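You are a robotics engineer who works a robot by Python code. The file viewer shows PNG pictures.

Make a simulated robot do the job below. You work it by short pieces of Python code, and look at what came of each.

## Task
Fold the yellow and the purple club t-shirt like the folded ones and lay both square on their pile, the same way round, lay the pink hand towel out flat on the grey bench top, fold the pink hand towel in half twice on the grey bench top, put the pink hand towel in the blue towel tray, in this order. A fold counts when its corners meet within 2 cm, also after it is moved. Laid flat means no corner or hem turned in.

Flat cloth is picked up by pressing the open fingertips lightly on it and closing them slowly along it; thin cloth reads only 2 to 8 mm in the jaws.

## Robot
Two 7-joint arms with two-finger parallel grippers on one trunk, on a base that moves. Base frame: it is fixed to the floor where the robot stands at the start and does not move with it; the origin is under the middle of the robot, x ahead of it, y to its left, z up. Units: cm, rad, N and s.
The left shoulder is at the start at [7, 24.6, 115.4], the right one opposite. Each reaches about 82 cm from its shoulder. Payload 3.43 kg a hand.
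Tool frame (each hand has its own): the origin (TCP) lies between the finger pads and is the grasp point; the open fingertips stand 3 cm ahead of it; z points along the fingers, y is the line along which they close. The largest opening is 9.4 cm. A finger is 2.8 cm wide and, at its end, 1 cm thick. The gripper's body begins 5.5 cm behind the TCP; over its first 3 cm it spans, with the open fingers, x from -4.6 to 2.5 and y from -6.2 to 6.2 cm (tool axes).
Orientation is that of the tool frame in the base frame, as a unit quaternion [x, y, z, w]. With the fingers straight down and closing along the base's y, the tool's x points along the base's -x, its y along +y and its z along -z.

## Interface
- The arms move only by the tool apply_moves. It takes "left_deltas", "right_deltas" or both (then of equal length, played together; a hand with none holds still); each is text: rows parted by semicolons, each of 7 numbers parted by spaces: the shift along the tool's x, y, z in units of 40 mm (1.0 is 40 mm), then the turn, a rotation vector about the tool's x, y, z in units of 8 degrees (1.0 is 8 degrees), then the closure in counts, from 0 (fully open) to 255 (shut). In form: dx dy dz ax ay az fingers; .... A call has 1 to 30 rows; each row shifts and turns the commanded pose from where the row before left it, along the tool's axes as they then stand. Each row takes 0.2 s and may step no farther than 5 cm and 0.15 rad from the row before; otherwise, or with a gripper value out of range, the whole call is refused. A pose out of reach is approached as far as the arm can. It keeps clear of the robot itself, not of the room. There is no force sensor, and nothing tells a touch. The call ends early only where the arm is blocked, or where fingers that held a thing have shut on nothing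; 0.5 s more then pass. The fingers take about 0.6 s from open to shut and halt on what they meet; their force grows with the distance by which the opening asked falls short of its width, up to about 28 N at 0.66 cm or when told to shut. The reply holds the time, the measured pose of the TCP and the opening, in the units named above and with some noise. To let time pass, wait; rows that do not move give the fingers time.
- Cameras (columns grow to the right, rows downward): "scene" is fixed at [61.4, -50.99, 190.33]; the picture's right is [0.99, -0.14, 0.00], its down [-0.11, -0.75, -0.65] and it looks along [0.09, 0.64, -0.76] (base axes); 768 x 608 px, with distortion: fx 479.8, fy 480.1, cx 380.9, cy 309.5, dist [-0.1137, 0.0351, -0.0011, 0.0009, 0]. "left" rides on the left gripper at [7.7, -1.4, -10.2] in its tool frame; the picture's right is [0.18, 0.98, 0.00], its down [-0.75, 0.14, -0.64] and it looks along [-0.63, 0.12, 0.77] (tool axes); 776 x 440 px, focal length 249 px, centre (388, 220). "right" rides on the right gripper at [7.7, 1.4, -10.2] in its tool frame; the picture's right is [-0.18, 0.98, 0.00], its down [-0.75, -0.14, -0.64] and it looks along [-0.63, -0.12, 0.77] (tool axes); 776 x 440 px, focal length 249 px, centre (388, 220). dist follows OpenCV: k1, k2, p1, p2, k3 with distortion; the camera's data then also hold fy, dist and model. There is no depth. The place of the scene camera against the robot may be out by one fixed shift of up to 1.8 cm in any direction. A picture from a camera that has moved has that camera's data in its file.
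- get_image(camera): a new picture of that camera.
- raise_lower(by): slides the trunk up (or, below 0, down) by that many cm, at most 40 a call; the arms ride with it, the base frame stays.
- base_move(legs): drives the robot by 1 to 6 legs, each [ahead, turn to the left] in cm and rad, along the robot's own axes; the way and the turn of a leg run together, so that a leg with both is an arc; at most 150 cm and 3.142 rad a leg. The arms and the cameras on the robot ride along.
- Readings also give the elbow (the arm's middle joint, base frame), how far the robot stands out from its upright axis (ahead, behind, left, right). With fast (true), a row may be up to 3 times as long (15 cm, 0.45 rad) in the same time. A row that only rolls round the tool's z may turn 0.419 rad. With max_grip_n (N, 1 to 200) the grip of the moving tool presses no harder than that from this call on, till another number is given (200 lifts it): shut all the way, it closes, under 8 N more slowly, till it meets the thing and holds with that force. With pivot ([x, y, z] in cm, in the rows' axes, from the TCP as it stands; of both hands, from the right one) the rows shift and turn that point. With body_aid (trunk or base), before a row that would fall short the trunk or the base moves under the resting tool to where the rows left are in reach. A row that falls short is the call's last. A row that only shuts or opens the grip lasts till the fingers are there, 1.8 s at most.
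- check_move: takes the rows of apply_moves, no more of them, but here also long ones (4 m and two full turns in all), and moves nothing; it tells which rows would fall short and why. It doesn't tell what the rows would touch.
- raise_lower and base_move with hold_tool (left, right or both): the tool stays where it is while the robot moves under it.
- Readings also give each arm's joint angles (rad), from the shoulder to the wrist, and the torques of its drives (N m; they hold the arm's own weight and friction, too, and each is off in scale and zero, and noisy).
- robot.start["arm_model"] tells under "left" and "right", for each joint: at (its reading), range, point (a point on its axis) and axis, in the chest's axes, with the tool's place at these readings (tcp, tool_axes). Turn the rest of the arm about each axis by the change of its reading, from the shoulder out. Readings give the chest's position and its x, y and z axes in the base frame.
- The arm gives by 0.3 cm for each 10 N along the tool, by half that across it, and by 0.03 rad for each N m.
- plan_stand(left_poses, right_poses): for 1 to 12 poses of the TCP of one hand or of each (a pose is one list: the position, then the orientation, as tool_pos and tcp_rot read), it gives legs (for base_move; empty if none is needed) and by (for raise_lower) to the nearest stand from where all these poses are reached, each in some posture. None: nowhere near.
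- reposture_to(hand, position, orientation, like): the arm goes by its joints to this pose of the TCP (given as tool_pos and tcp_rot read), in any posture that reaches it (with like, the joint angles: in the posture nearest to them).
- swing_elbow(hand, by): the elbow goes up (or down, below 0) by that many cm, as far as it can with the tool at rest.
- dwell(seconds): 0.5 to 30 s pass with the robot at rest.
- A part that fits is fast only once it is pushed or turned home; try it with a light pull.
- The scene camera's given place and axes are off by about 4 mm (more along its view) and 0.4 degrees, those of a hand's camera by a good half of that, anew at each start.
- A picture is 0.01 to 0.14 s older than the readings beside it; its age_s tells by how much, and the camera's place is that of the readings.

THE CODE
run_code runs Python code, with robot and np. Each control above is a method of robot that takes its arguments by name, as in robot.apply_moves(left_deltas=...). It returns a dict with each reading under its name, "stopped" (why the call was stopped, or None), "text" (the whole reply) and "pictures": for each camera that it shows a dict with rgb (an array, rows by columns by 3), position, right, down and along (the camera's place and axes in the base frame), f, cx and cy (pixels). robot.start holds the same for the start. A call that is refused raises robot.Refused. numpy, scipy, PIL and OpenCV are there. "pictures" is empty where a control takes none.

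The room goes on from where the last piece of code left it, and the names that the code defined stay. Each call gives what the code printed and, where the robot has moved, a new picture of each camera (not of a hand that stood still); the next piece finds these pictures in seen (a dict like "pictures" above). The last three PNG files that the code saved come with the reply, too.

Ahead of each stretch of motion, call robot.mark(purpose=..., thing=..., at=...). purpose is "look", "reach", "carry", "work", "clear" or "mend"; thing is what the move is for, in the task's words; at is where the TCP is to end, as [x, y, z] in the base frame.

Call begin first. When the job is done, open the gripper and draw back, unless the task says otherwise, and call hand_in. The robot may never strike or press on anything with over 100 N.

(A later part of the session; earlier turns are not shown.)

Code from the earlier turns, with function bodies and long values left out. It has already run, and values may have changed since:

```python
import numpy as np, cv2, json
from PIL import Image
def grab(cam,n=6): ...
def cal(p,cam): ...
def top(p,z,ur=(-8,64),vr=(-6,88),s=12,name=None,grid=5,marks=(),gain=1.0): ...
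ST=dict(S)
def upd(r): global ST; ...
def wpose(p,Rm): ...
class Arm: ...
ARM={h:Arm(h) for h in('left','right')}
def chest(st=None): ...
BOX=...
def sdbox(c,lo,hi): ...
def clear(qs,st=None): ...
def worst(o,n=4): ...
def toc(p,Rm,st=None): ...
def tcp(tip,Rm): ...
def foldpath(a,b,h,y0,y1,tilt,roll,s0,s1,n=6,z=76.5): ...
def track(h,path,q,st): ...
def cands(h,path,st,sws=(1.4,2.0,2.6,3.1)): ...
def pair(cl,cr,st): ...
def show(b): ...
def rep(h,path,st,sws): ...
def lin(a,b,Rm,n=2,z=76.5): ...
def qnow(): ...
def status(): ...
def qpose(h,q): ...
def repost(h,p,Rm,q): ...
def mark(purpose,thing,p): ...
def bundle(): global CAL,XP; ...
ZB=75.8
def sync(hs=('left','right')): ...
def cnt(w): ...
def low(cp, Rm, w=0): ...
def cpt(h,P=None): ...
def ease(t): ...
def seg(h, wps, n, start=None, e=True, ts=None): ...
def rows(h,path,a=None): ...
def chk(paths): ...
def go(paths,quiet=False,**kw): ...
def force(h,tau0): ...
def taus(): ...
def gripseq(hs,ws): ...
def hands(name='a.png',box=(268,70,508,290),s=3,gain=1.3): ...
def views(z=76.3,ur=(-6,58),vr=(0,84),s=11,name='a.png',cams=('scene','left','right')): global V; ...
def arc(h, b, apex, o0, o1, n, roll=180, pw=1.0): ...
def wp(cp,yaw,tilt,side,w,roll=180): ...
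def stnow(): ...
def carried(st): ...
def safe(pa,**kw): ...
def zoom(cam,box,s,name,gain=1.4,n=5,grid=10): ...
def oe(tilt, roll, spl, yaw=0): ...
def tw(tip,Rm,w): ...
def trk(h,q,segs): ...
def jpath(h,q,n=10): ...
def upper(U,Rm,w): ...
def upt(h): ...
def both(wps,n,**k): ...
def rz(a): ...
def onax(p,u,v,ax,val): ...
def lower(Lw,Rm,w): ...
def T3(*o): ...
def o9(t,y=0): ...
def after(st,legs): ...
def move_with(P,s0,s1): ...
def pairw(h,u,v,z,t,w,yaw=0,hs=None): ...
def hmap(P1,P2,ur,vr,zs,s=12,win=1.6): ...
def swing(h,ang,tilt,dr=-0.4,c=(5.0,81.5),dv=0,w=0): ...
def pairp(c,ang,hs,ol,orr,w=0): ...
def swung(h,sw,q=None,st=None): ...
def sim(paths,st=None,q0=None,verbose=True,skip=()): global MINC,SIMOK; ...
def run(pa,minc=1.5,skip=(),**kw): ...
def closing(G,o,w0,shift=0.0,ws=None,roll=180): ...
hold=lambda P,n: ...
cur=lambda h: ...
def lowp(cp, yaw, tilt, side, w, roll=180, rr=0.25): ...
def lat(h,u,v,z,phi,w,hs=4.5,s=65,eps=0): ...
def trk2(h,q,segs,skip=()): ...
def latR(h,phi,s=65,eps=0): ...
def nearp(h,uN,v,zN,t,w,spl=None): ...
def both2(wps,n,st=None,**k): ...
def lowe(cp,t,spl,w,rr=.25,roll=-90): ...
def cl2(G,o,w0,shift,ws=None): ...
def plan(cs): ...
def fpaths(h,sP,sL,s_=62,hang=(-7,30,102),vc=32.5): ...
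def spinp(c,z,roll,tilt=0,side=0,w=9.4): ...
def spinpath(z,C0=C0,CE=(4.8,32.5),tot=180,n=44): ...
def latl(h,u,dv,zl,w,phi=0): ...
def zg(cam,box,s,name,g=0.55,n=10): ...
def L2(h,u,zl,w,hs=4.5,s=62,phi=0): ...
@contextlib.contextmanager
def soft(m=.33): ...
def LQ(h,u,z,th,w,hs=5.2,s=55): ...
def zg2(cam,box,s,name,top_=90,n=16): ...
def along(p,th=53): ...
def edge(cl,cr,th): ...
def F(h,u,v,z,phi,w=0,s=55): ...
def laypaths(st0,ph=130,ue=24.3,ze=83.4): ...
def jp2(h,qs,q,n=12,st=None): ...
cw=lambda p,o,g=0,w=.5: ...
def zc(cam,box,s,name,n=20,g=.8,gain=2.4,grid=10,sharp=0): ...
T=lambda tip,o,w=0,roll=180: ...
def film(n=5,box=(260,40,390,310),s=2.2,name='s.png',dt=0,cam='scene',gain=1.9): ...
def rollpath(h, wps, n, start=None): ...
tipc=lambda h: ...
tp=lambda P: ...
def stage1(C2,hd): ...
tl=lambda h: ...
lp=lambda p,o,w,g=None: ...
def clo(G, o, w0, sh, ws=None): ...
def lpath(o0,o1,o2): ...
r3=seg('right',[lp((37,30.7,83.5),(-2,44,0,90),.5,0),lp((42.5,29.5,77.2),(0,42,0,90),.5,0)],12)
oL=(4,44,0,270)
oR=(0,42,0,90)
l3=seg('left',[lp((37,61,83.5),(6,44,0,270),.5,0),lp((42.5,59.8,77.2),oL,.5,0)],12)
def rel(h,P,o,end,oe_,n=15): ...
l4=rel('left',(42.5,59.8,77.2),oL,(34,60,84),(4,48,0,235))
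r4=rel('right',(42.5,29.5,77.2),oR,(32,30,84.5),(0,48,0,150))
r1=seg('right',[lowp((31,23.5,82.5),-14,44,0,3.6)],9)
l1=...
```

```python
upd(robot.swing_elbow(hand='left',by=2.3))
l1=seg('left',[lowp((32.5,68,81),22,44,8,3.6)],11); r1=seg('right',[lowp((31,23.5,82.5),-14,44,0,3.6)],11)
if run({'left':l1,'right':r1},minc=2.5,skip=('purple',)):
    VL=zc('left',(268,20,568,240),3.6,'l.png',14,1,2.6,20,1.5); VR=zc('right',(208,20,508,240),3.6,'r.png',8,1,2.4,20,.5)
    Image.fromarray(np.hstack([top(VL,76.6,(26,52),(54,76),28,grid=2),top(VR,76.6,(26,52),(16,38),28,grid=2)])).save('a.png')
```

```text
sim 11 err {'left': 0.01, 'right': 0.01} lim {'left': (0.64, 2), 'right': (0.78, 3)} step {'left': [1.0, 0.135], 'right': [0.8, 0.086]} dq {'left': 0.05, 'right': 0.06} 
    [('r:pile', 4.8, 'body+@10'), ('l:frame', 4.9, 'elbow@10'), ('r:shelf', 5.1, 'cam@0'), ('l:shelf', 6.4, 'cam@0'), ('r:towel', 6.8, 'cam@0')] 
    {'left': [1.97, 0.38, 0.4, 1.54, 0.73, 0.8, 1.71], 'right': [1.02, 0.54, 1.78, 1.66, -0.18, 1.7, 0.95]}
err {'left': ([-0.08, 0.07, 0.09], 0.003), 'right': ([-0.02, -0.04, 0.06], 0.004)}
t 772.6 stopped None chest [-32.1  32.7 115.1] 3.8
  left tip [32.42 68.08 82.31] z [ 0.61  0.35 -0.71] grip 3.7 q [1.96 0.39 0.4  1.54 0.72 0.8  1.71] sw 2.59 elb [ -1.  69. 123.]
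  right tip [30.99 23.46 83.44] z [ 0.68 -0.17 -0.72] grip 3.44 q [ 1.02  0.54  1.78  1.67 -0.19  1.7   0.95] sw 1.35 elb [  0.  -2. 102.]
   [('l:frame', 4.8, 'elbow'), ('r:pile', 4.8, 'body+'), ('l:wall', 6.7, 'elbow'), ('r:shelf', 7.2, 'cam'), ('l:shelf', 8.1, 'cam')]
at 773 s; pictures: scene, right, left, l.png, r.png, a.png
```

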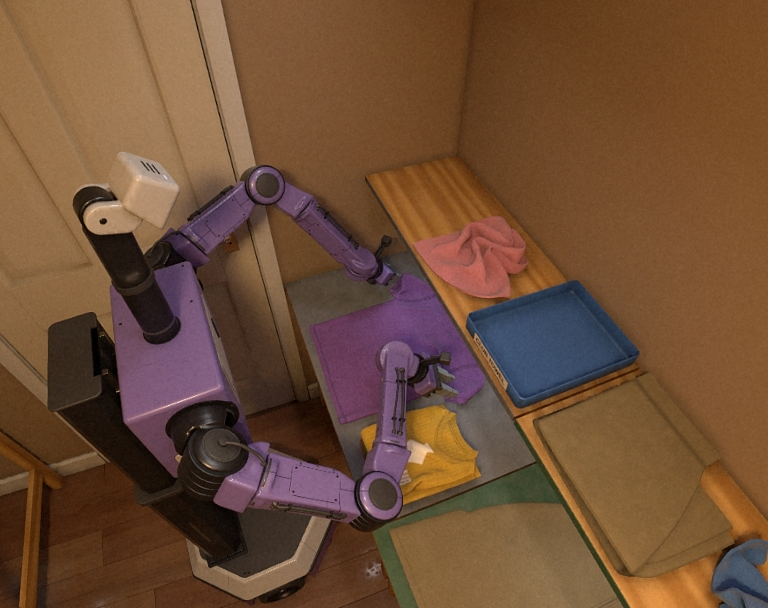

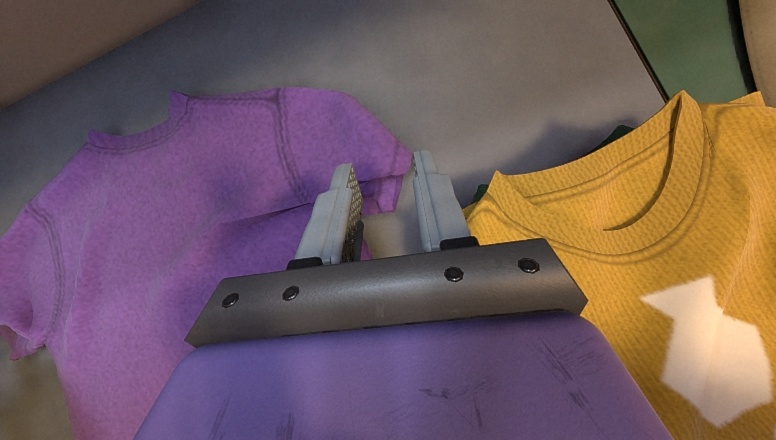

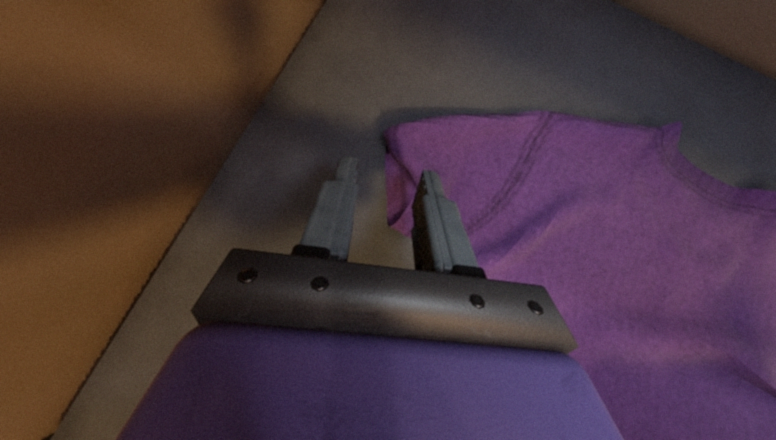

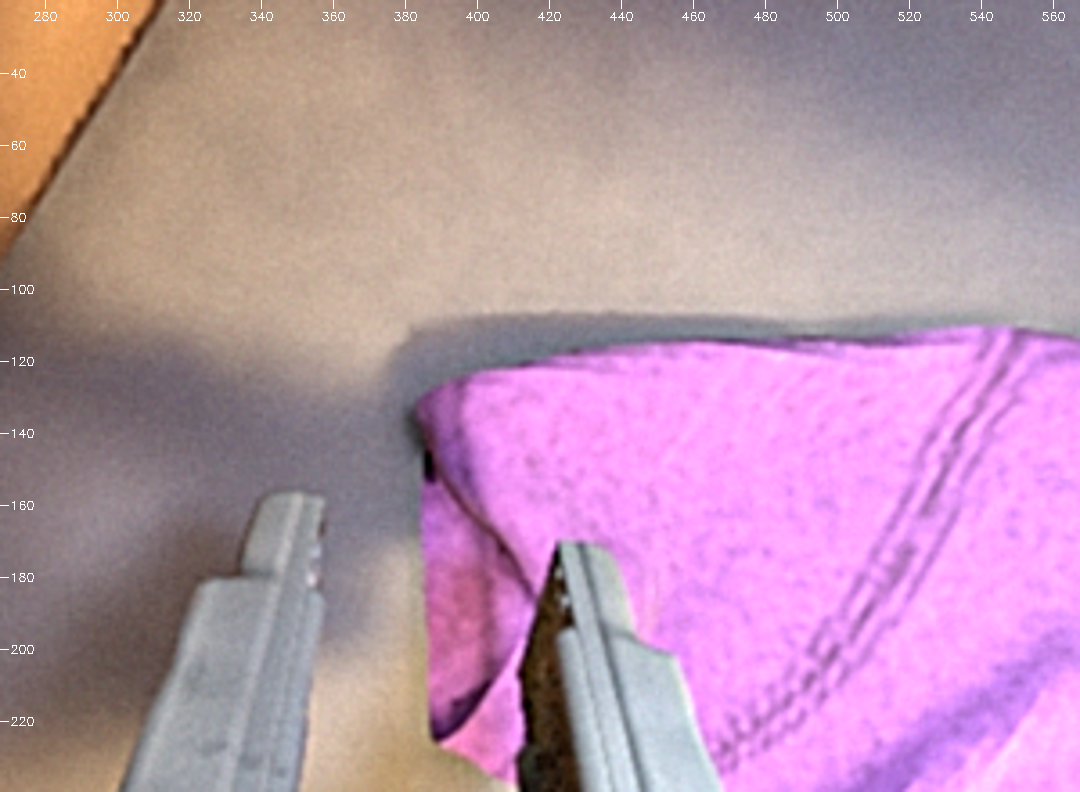

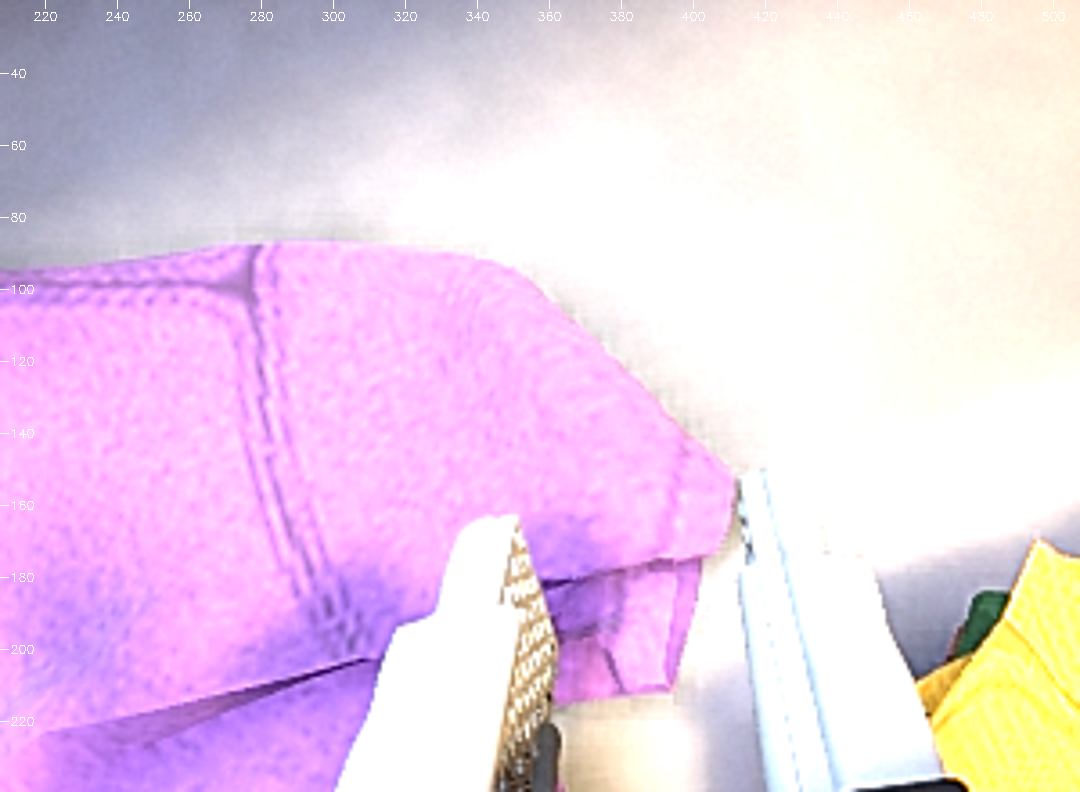

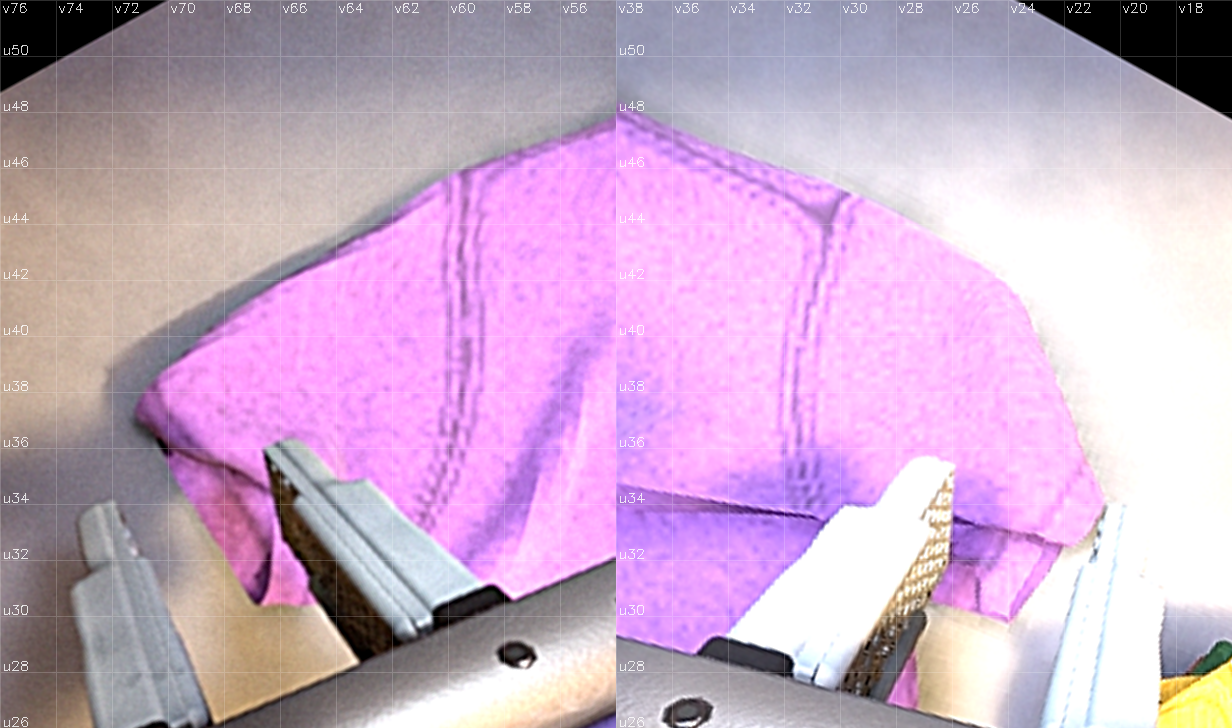

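```python
BOX.pop('purple',None)
s0=stnow(); GL=np.array([37.3,69.8,ZB]); oL=(27,42,0); GRr=np.array([3.8,60.0,ZB]); oR=(3,15,0)
for dth in (0,3,5.5):
    s1=after(s0,[[0,np.radians(dth)]]); cs=carried(s1); print(dth,{h:cpt(h,cs[h][:2]).round(1).tolist() for h in ARM})
    pl=seg('left',[wp(GL+[0,0,2],*oL,3.8),wp(GL,*oL,3.8)],18,start=cs['left']); pr=seg('right',[wp([17,42,85],0,30,5,4),wp(GRr+[0,0,2.5],*oR,4.2),wp(GRr,*oR,4.2)],18,start=cs['right'])
    with soft():
        q1=sim({'left':pl,'right':pr},s1,qnow())
        pl=seg('left',[wp([38.5,55,ZB+9.5],5,42,10,0),wp([40,41.6,ZB+2.8],-12,42,25,0)],14,start=pl[-1]); pr=seg('right',[wp([3.7,53,ZB+4.8],0,15,15,0),wp([3.7,48.4,ZB+2],0,15,32,0)],14,start=pr[-1])
        sim({'left':pl,'right':pr},s1,q1)
```

```text
0 {'left': [31.5, 67.7, 81.3], 'right': [30.0, 23.7, 82.4]}
sim 18 err {'left': 0.01, 'right': 5.72} lim {'left': (0.76, 2), 'right': (0.0, 2)} step {'left': [0.7, 0.015], 'right': [4.4, 0.055]} dq {'left': 0.04, 'right': 0.4} 
    [('l:frame', 4.8, 'elbow@0'), ('r:bench', 5.0, 'body-@17'), ('l:bench', 5.0, 'body-@17'), ('r:pile', 5.4, 'body+@0'), ('l:shelf', 6.3, 'wrist@7')] 
    {'left': [1.67, 0.36, 0.51, 1.08, 0.98, 0.59, 1.59], 'right': [1.11, -0.4, 1.41, 0.96, 0.42, 1.77, 1.12]}
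sim 14 err {'left': 0, 'right': 4.04} lim {'left': (0.18, 2), 'right': (0.0, 2)} step {'left': [2.9, 0.077], 'right': [1.4, 0.06]} dq {'left': 0.08, 'right': 0.4} 
    [('l:shelf', 1.1, 'wrist@6'), ('l:towel', 2.8, 'wrist@6'), ('l:bench', 5.8, 'body+@13'), ('r:bench', 6.1, 'body+@13'), ('l:frame', 6.2, 'elbow@0')] 
    {'left': [1.6, -0.22, 0.5, 0.83, 1.1, 0.74, 0.97], 'right': [0.76, 0.32, 1.71, 1.91, 0.15, 1.33, 1.31]}
3 {'left': [29.6, 71.0, 81.3], 'right': [30.4, 27.0, 82.4]}
sim 18 err {'left': 0.01, 'right': 2.59} lim {'left': (0.68, 2), 'right': (0.0, 2)} step {'left': [0.8, 0.013], 'right': [4.2, 0.053]} dq {'left': 0.05, 'right': 0.4} 
    [('l:frame', 3.4, 'elbow@0'), ('l:bench', 5.0, 'body-@17'), ('arms', 5.0, 'elbow/wrist@14'), ('l:wall', 5.3, 'elbow@0'), ('r:pile', 6.2, 'body+@0')] 
    {'left': [1.62, 0.28, 0.55, 0.98, 1.06, 0.59, 1.49], 'right': [0.92, -0.4, 1.67, 0.99, 0.02, 1.88, 0.93]}
sim 14 err {'left': 0, 'right': 0.01} lim {'left': (0.11, 2), 'right': (0.0, 2)} step {'left': [2.9, 0.077], 'right': [1.4, 0.06]} dq {'left': 0.1, 'right': 0.17} 
    [('l:shelf', 1.1, 'wrist@6'), ('l:towel', 2.8, 'wrist@6'), ('l:bench', 5.8, 'body+@13'), ('r:bench', 6.1, 'body+@13'), ('l:frame', 6.5, 'elbow@0')] 
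    {'left': [1.53, -0.29, 0.53, 0.69, 1.15, 0.74, 0.84], 'right': [0.7, 0.37, 1.77, 1.95, 0.09, 1.36, 1.29]}
5.5 {'left': [27.9, 73.7, 81.3], 'right': [30.6, 29.7, 82.4]}
sim 18 err {'left': 0.01, 'right': 0} lim {'left': (0.62, 2), 'right': (0.01, 2)} step {'left': [1.1, 0.012], 'right': [4.1, 0.051]} dq {'left': 0.06, 'right': 0.12} 
    [('l:frame', 2.2, 'elbow@0'), ('arms', 4.1, 'elbow/wrist@15'), ('l:wall', 4.1, 'elbow@0'), ('l:bench', 5.0, 'body-@17'), ('l:handle', 6.1, 'elbow@17')] 
    {'left': [1.58, 0.22, 0.59, 0.9, 1.12, 0.59, 1.4], 'right': [0.92, -0.39, 1.68, 1.04, 0.01, 1.87, 0.92]}
sim 14 err {'left': 0, 'right': 0} lim {'left': (0.05, 2), 'right': (0.05, 2)} step {'left': [2.9, 0.077], 'right': [1.4, 0.06]} dq {'left': 0.12, 'right': 0.1} 
    [('l:shelf', 1.1, 'wrist@6'), ('l:towel', 2.8, 'wrist@6'), ('l:bench', 5.8, 'body+@13'), ('r:pile', 6.0, 'elbow@10'), ('arms', 6.0, 'fa0/wrist@0')] 
    {'left': [1.45, -0.36, 0.57, 0.53, 1.2, 0.75, 0.7], 'right': [0.52, 0.38, 1.92, 1.99, -0.01, 1.44, 1.16]}
at 773 s; pictures: none, as the robot has not moved
```

```python
mark('reach','purple club t-shirt left side',GL+[0,0,3])
upd(robot.base_move(legs=[[0,0.1]],hold_tool='left')); upd(robot.dwell(seconds=0.5)); sync(); status()
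pl=seg('left',[wp(GL+[0,0,2.4],*oL,3.8)],16); pr=seg('right',[wp([17,44,84],0,30,8,4),wp(GRr+[0,0,2.2],*oR,4.0)],16)
if run({'left':pl,'right':pr},minc=2):
    VL=cal(grab('left',8),'left'); VR=cal(grab('right',5),'right')
    Image.fromarray(np.hstack([top(VL,76.6,(26,52),(48,76),26,grid=2,gain=2.2),top(VR,76.2,(-4,22),(42,66),26,grid=2,gain=1.7)])).save('a.png')
```

```text
t 775.1 stopped None chest [-32.1  32.8 115.1] 9.6
  left tip [32.4  68.06 82.28] z [ 0.6   0.36 -0.71] grip 3.7 q [1.9  0.26 0.46 1.41 0.82 0.77 1.62] sw 2.62 elb [ -3.  69. 122.]
  right tip [31.6  29.86 83.46] z [ 0.69 -0.1  -0.72] grip 3.44 q [ 1.03  0.54  1.78  1.66 -0.18  1.7   0.96] sw 1.36 elb [  3.   1. 102.]
   [('l:frame', 5.5, 'elbow'), ('r:pile', 6.9, 'body+'), ('r:shelf', 7.0, 'cam'), ('l:wall', 7.4, 'elbow'), ('l:shelf', 8.1, 'cam')]
sim 16 err {'left': 0.01, 'right': 0} lim {'left': (0.63, 2), 'right': (0.03, 2)} step {'left': [0.6, 0.014], 'right': [3.2, 0.055]} dq {'left': 0.04, 'right': 0.1} 
    [('arms', 5.4, 'fa0/wrist@15'), ('l:frame', 5.4, 'elbow@3'), ('l:handle', 6.7, 'elbow@15'), ('r:shelf', 6.8, 'cam@1'), ('l:shelf', 7.2, 'wrist@11')] 
    {'left': [1.65, 0.23, 0.58, 0.96, 1.13, 0.62, 1.38], 'right': [0.97, -0.37, 1.68, 1.1, 0.04, 1.93, 0.91]}
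err {'left': ([-0.01, -0.02, -0.02], 0.007), 'right': ([-0.07, 0.06, 0.06], 0.004)}
t 779.3 stopped None chest [-32.1  32.8 115.1] 9.6
  left tip [38.22 70.24 79.12] z [ 0.6   0.3  -0.74] grip 3.7 q [1.65 0.24 0.59 0.96 1.13 0.62 1.37] sw 2.51 elb [ -2.  68. 115.]
  right tip [ 5.08 60.12 78.42] z [ 0.26  0.01 -0.97] grip 4.05 q [ 1.14 -0.37  1.5   1.1   0.35  1.8   1.08] sw 1.52 elb [ -0.  27. 104.]
   [('arms', 5.3, 'fa0/wrist'), ('l:frame', 6.1, 'elbow'), ('l:handle', 6.6, 'elbow'), ('l:shelf', 7.3, 'wrist'), ('l:bench', 7.4, 'body+')]
at 779 s; pictures: scene, right, left, a.png
```

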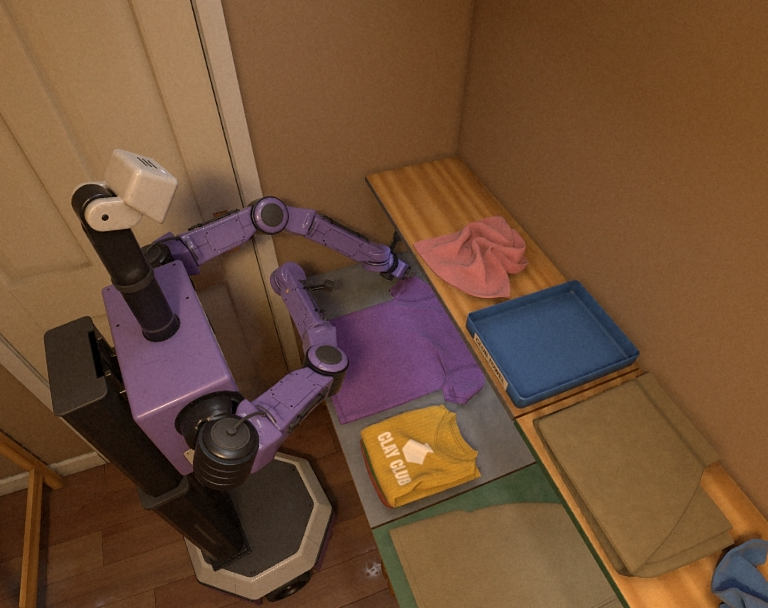

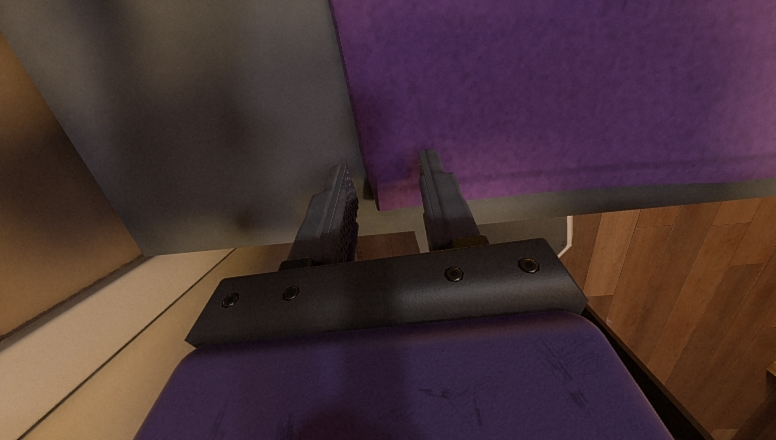

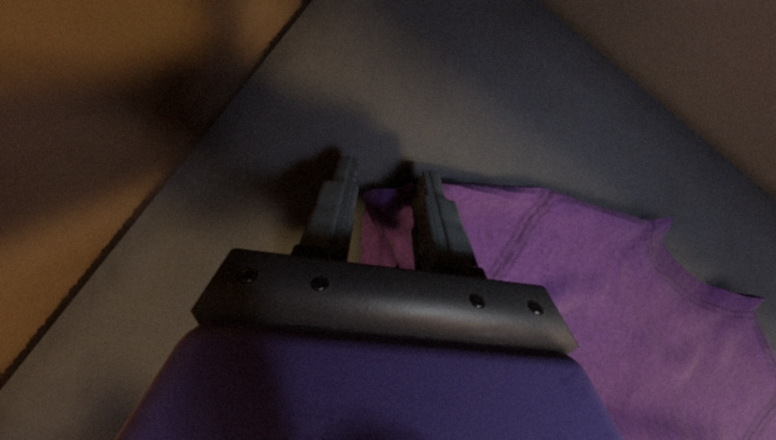

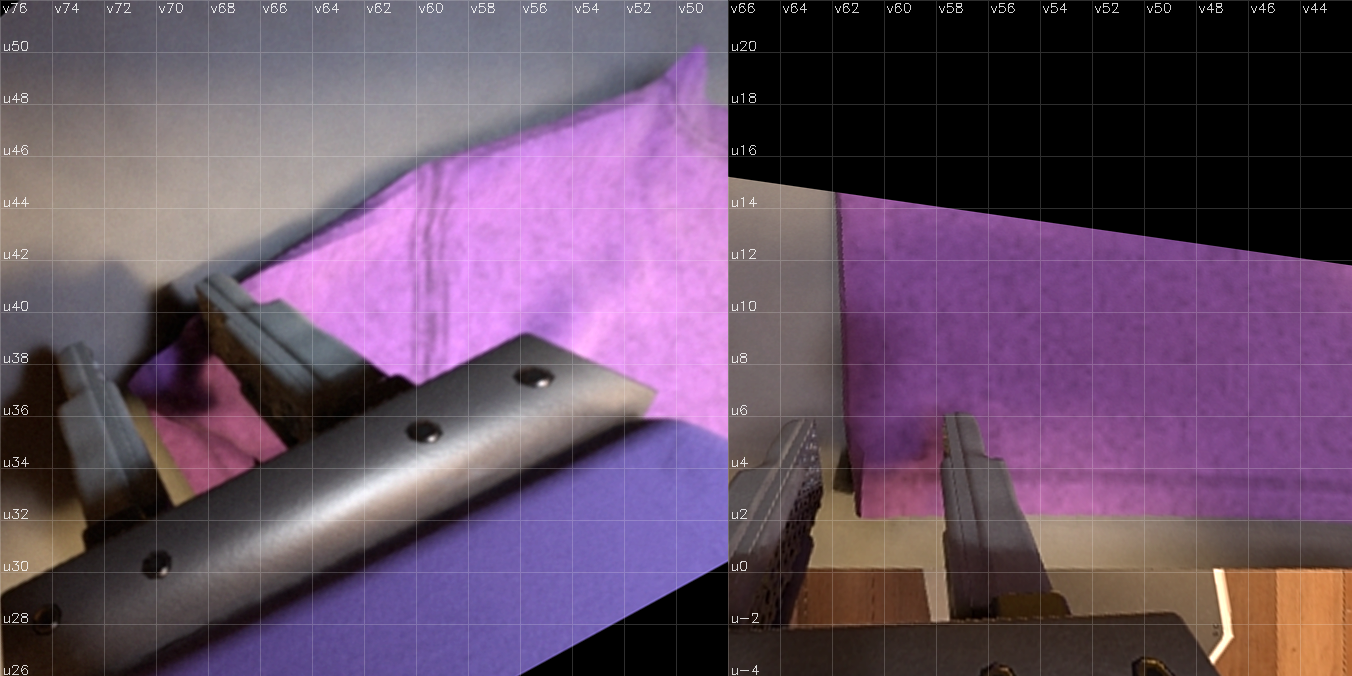

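```python
GL=np.array([36.3,69.4,ZB]); GRr=np.array([3.2,59.9,ZB])
pl=seg('left',[wp(GL,*oL,3.8)],4)+closing(GL,oL,3.8,-1.4,ws=[3.2,2.7,2.1,1.6,1.1,.5,.5]); pr=seg('right',[wp(GRr,*oR,4.0)],4)+closing(GRr,oR,4.0,-1.5,ws=[3.4,2.8,2.2,1.6,1.1,.5,.5])
r=run({'left':pl,'right':pr},minc=1.0,quiet=True)
print(ST['left_grip_width'],ST['right_grip_width'],{h:cpt(h).round(2) for h in ARM})
if r and min(ST['left_grip_width'],ST['right_grip_width'])>0.15:
    pa={'left':seg('left',[wp([38.6,67.5,ZB+4.5],24,45,2,0),wp([39,56,ZB+8.7],8,48,12,0),wp([39.2,46,ZB+6.2],-6,46,21,0),wp([39.3,40.9,ZB+2.8],-12,43,25,0)],20),
        'right':arc('right',[3.3,48.8,ZB+2.0],ZB+4.8,oR,(0,15,32),20)}
    mark('work','purple club t-shirt left side',pa['left'][-1][0])
    if run(pa,minc=1.2): views(76.9,(-2,58),(15,80),14)
```

```text
sim 11 err {'left': 0.01, 'right': 0.01} lim {'left': (0.59, 2), 'right': (0.03, 2)} step {'left': [0.8, 0], 'right': [0.7, 0]} dq {'left': 0.03, 'right': 0.02} 
    [('l:bench', 5.0, 'body-@9'), ('arms', 5.5, 'fa0/wrist@0'), ('l:frame', 6.2, 'elbow@0'), ('l:handle', 6.2, 'elbow@3'), ('r:bench', 7.3, 'body+@8')] 
    {'left': [1.59, 0.19, 0.58, 0.93, 1.09, 0.62, 1.45], 'right': [1.1, -0.31, 1.47, 1.17, 0.33, 1.77, 1.12]}
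NOT RUN: right hand would fall short: row 1, 2, 3, 4 (row 1: the arm would meet the robot's body; short by 0.4 cm and 0.0 rad; another posture of the arm reaches the last pose; with body_aid the robot looks for a place from which the rows are in reach)
3.7 4.05 {'left': array([37.29, 69.77, 78.18]), 'right': array([ 3.73, 60.05, 78.06])}
at 779 s; pictures: scene
```

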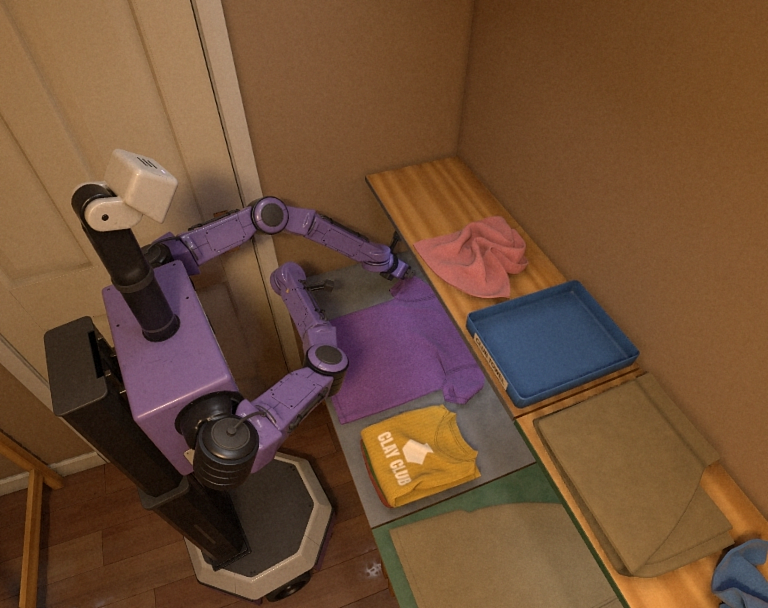

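```python
for o in [(3,15,4),(14,15,2),(14,20,0),(12,10,3),(20,18,0)]:
    pr=seg('right',[wp(GRr,*o,4.0)],4)+closing(GRr,o,4.0,-1.5,ws=[3.4,2.8,2.2,1.6,1.1,.5,.5])
    print(o,robot.check_move(right_deltas=';'.join(rows('right',pr)))['text'][:110])
```

```text
(3, 15, 4) every row is in reach
(14, 15, 2) every row is in reach
(14, 20, 0) every row is in reach
(12, 10, 3) every row is in reach
(20, 18, 0) every row is in reach
at 779 s; pictures: scene
```

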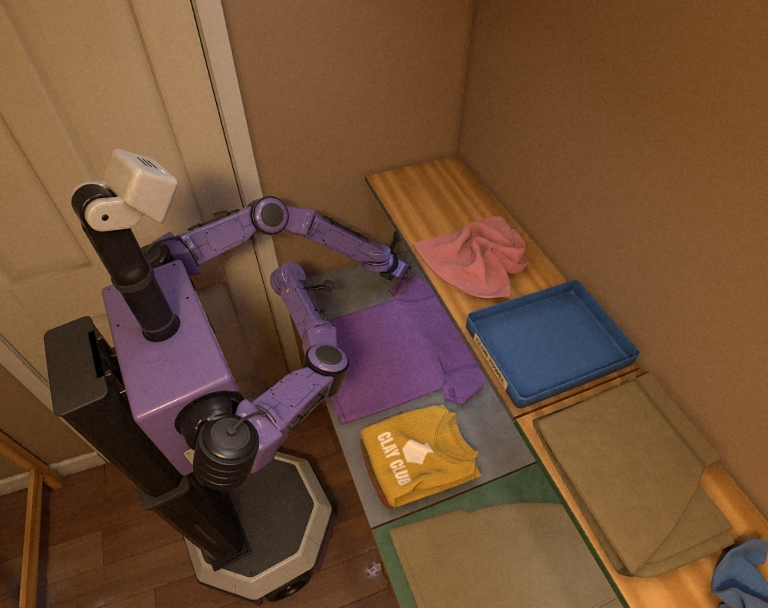

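```python
oR=(12,16,1); GRr=np.array([3.0,60.0,ZB])
pl=seg('left',[wp(GL,*oL,3.8)],4)+closing(GL,oL,3.8,-1.4,ws=[3.2,2.7,2.1,1.6,1.1,.5,.5]); pr=seg('right',[wp(GRr,*oR,4.0)],4)+closing(GRr,oR,4.0,-1.5,ws=[3.4,2.8,2.2,1.6,1.1,.5,.5])
r=run({'left':pl,'right':pr},minc=1.0,quiet=True)
print(ST['left_grip_width'],ST['right_grip_width'],{h:cpt(h).round(2) for h in ARM})
if r and min(ST['left_grip_width'],ST['right_grip_width'])>0.15:
    pa={'left':seg('left',[wp([38.6,67.5,ZB+4.5],24,45,2,0),wp([39,56,ZB+8.7],8,48,12,0),wp([39.2,46,ZB+6.2],-6,46,21,0),wp([39.3,40.9,ZB+2.8],-12,43,25,0)],20),
        'right':arc('right',[3.3,48.8,ZB+2.0],ZB+4.8,oR,(-6,15,32),20)}
    if run(pa,minc=1.2): views(76.9,(-2,58),(15,80),14)
```

```text
sim 11 err {'left': 0.01, 'right': 0.01} lim {'left': (0.59, 2), 'right': (0.04, 2)} step {'left': [0.8, 0], 'right': [0.7, 0.049]} dq {'left': 0.03, 'right': 0.03} 
    [('l:bench', 5.0, 'body-@9'), ('arms', 5.6, 'fa0/wrist@0'), ('l:frame', 6.2, 'elbow@0'), ('l:handle', 6.2, 'elbow@3'), ('r:bench', 7.2, 'body+@9')] 
    {'left': [1.59, 0.19, 0.58, 0.93, 1.09, 0.62, 1.45], 'right': [1.11, -0.27, 1.46, 1.23, 0.34, 1.7, 1.03]}
0.36 0.36 {'left': array([36.91, 68.19, 76.19]), 'right': array([ 3.14, 58.59, 76.13])}
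sim 20 err {'left': 0, 'right': 0.01} lim {'left': (0.04, 2), 'right': (0.14, 2)} step {'left': [2.5, 0.059], 'right': [1.0, 0.052]} dq {'left': 0.08, 'right': 0.07} 
    [('l:shelf', 3.5, 'wrist@8'), ('l:towel', 5.2, 'wrist@8'), ('l:bench', 5.7, 'body+@19'), ('r:bench', 6.1, 'body+@19'), ('arms', 6.6, 'fa2/cam@19')] 
    {'left': [1.47, -0.36, 0.56, 0.58, 1.14, 0.74, 0.78], 'right': [0.82, 0.41, 1.63, 1.99, 0.03, 1.38, 1.58]}
err {'left': ([-0.09, -0.05, 0.03], 0.006), 'right': ([-0.04, -0.07, 0.06], 0.003)}
t 786.4 stopped None chest [-32.1  32.7 115.1] 9.6
  left tip [40.14 40.25 79.5 ] z [ 0.73  0.16 -0.66] grip 0.35 q [ 1.49 -0.35  0.56  0.62  1.11  0.75  0.82] sw 2.66 elb [ -1.  51. 110.]
  right tip [ 4.59 48.39 78.16] z [ 0.31  0.48 -0.82] grip 0.36 q [0.82 0.41 1.63 2.   0.03 1.4  1.57] sw 1.24 elb [ 0.  4. 96.]
   [('l:bench', 5.7, 'body+'), ('r:bench', 6.2, 'body+'), ('arms', 6.7, 'fa2/cam'), ('r:pile', 8.0, 'elbow'), ('l:shelf', 9.0, 'wrist')]
at 786 s; pictures: scene, right, left, a.png, b.png, c.png
```

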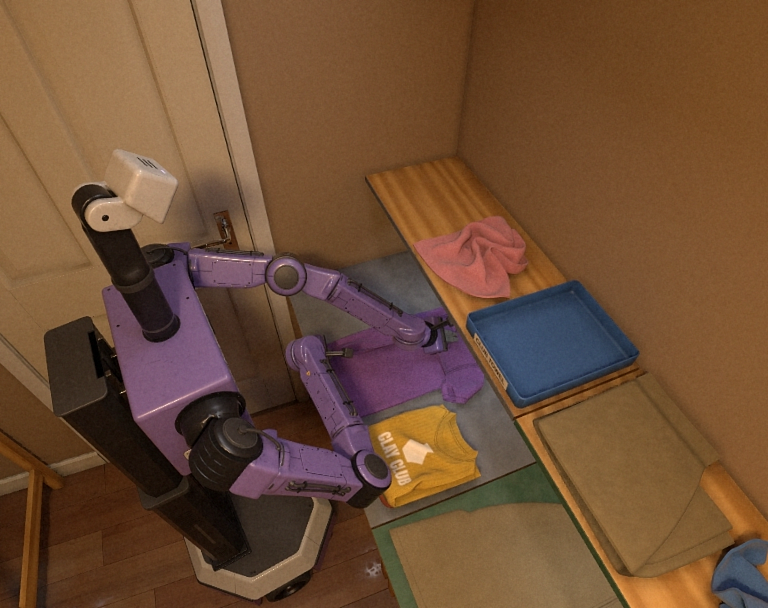

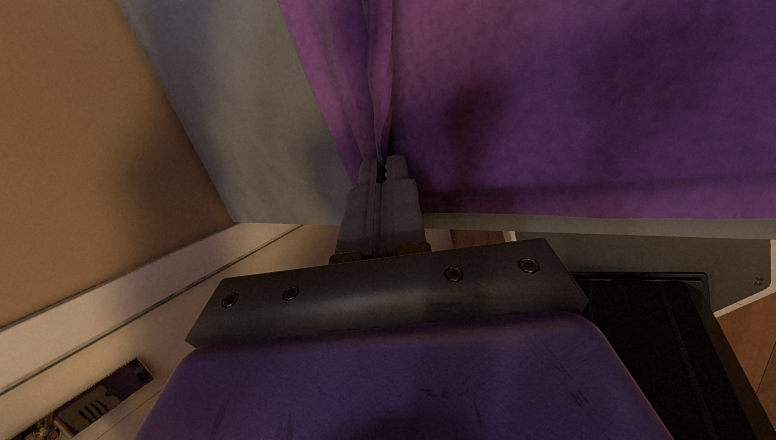

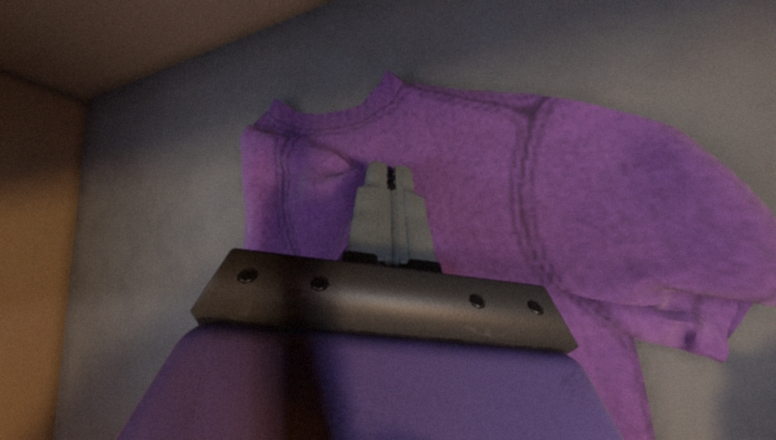

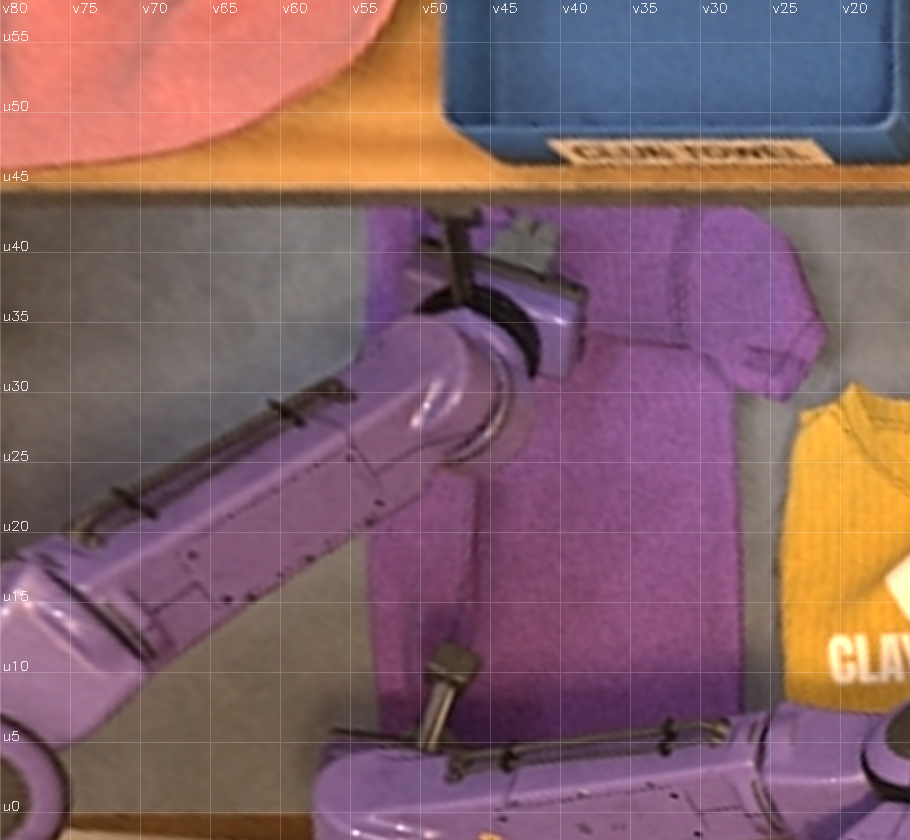

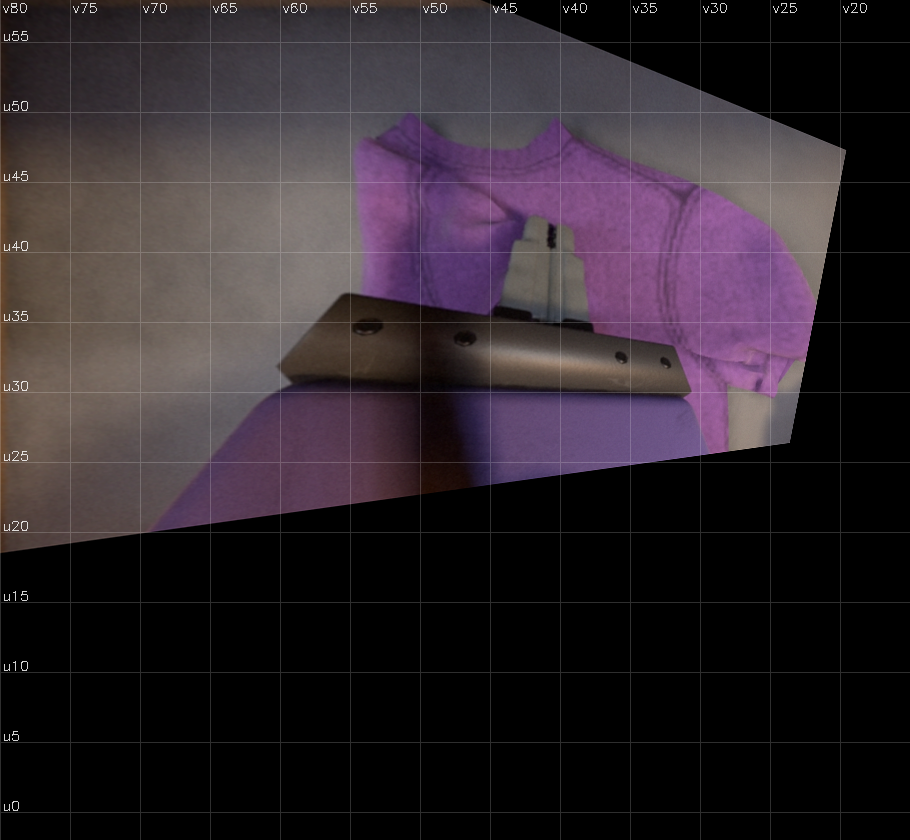

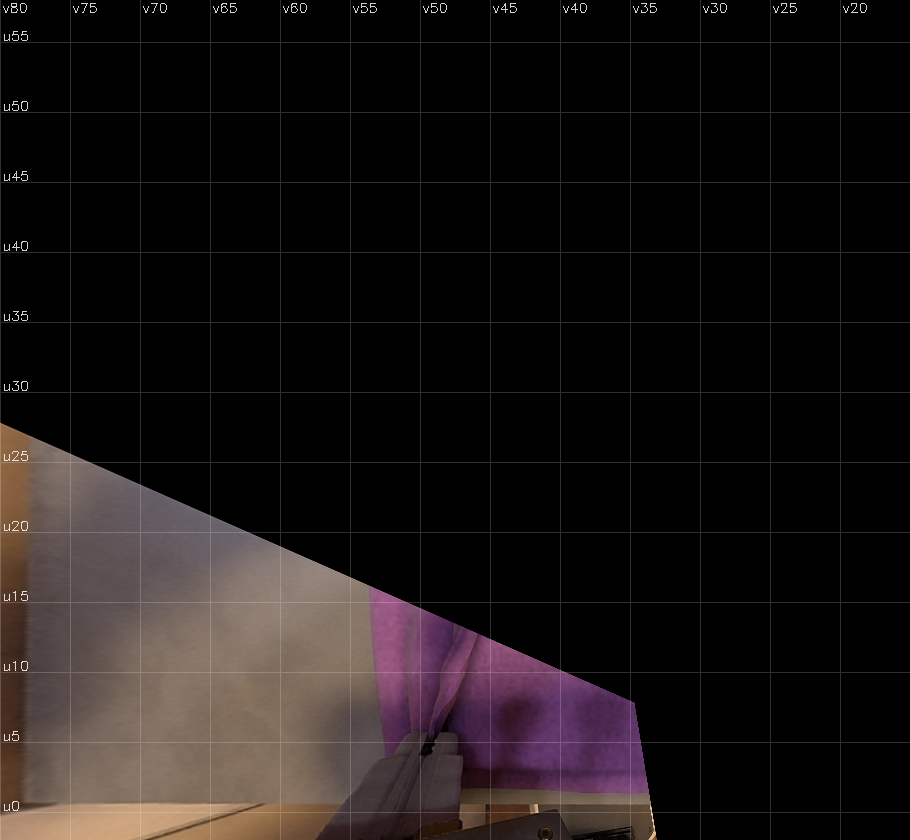

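```python
pr=seg('right',[wp([3.3,49.3,ZB+2.0],-5,15,32,0)],2)
pr+=seg('right',[wp([3.3,48.9,ZB+2.0],-4,13,22,2.2),wp([3.3,48.6,ZB+1.5],-2,10,6,2.2),wp([3.3,47.2,ZB+1.3],0,10,0,2.2),wp([3.3,43.5,ZB+1.25],0,10,0,2.2),wp([3.6,40,ZB+5.5],0,15,-2,3.6)],16,start=pr[-1],ts=[0,.2,.38,.5,.78,1],e=False)
pl=seg('left',[wp([39.3,41.7,ZB+2.6],-13,43,25,0)],2)
pl+=seg('left',[wp([39.3,40.8,ZB+2.6],-15,43,19,2.2),wp([39.3,39.4,ZB+2.1],-17,43,10,2.2),wp([39.3,37.8,ZB+1.8],-19,43,5,2.2),wp([39.3,35,ZB+1.9],-22,44,0,2.2),wp([36.5,33,ZB+6.5],-24,46,-2,3.4)],16,start=pl[-1],ts=[0,.2,.38,.52,.76,1],e=False)
if run({'left':pl,'right':pr},minc=1.5): views(76.8,(-2,58),(15,80),14,cams=('scene','left'))
```

```text
sim 18 err {'left': 0.01, 'right': 0.01} lim {'left': (0.06, 2), 'right': (0.5, 2)} step {'left': [2.1, 0.056], 'right': [2.0, 0.1]} dq {'left': 0.18, 'right': 0.08} 
    [('arms', 1.4, 'fa0/wrist@9'), ('l:shelf', 5.2, 'wrist@17'), ('l:bench', 5.5, 'body+@1'), ('r:bench', 6.1, 'body+@1'), ('l:towel', 7.0, 'wrist@17')] 
    {'left': [1.62, -0.11, 0.84, 0.96, 1.28, 0.37, 0.85], 'right': [1.25, 0.31, 1.46, 1.99, 0.32, 1.98, 1.21]}
NOT RUN: clearance/limits
at 786 s; pictures: none, as the robot has not moved
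```

```python
pr=seg('right',[wp([3.3,49.3,ZB+2.0],-5,15,32,0)],2)
pr+=seg('right',[wp([3.3,48.9,ZB+2.0],-4,14,24,2.2),wp([3.3,48.6,ZB+1.6],-2,14,14,2.2),wp([3.3,47.2,ZB+1.4],0,14,9,2.2),wp([3.3,43.5,ZB+1.3],0,14,5,2.2),wp([3.6,40,ZB+5.5],0,15,2,3.6)],16,start=pr[-1],ts=[0,.2,.38,.5,.78,1],e=False)
if run({'left':pl,'right':pr},minc=2): views(76.8,(-2,58),(15,80),14,cams=('scene','left'))
```

```text
sim 18 err {'left': 0.01, 'right': 0.01} lim {'left': (0.06, 2), 'right': (0.48, 4)} step {'left': [2.1, 0.056], 'right': [2.0, 0.062]} dq {'left': 0.18, 'right': 0.06} 
    [('arms', 3.7, 'elbow/wrist@13'), ('l:shelf', 5.2, 'wrist@17'), ('l:bench', 5.5, 'body+@1'), ('r:bench', 6.1, 'body+@1'), ('l:towel', 7.0, 'wrist@17')] 
    {'left': [1.62, -0.11, 0.84, 0.96, 1.28, 0.37, 0.85], 'right': [1.21, 0.37, 1.5, 2.04, 0.29, 1.93, 1.23]}
err {'left': ([-0.09, 0.01, 0.01], 0.002), 'right': ([-0.02, -0.03, 0.01], 0.004)}
t 790.7 stopped None chest [-32.1  32.8 115.1] 9.6
  left tip [37.31 32.65 83.32] z [ 0.65 -0.31 -0.69] grip 3.42 q [ 1.62 -0.1   0.87  0.97  1.24  0.39  0.86] sw 2.37 elb [ -0.  58. 114.]
  right tip [ 4.93 39.95 81.67] z [ 0.26  0.03 -0.97] grip 3.63 q [1.22 0.37 1.48 2.04 0.3  1.92 1.24] sw 1.57 elb [  6.   6. 105.]
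   [('l:shelf', 5.2, 'wrist'), ('arms', 5.8, 'fa3/cam'), ('l:towel', 7.0, 'wrist'), ('l:pile', 10.7, 'body+'), ('l:bench', 11.0, 'body-')]
at 791 s; pictures: scene, right, left, a.png, b.png
```

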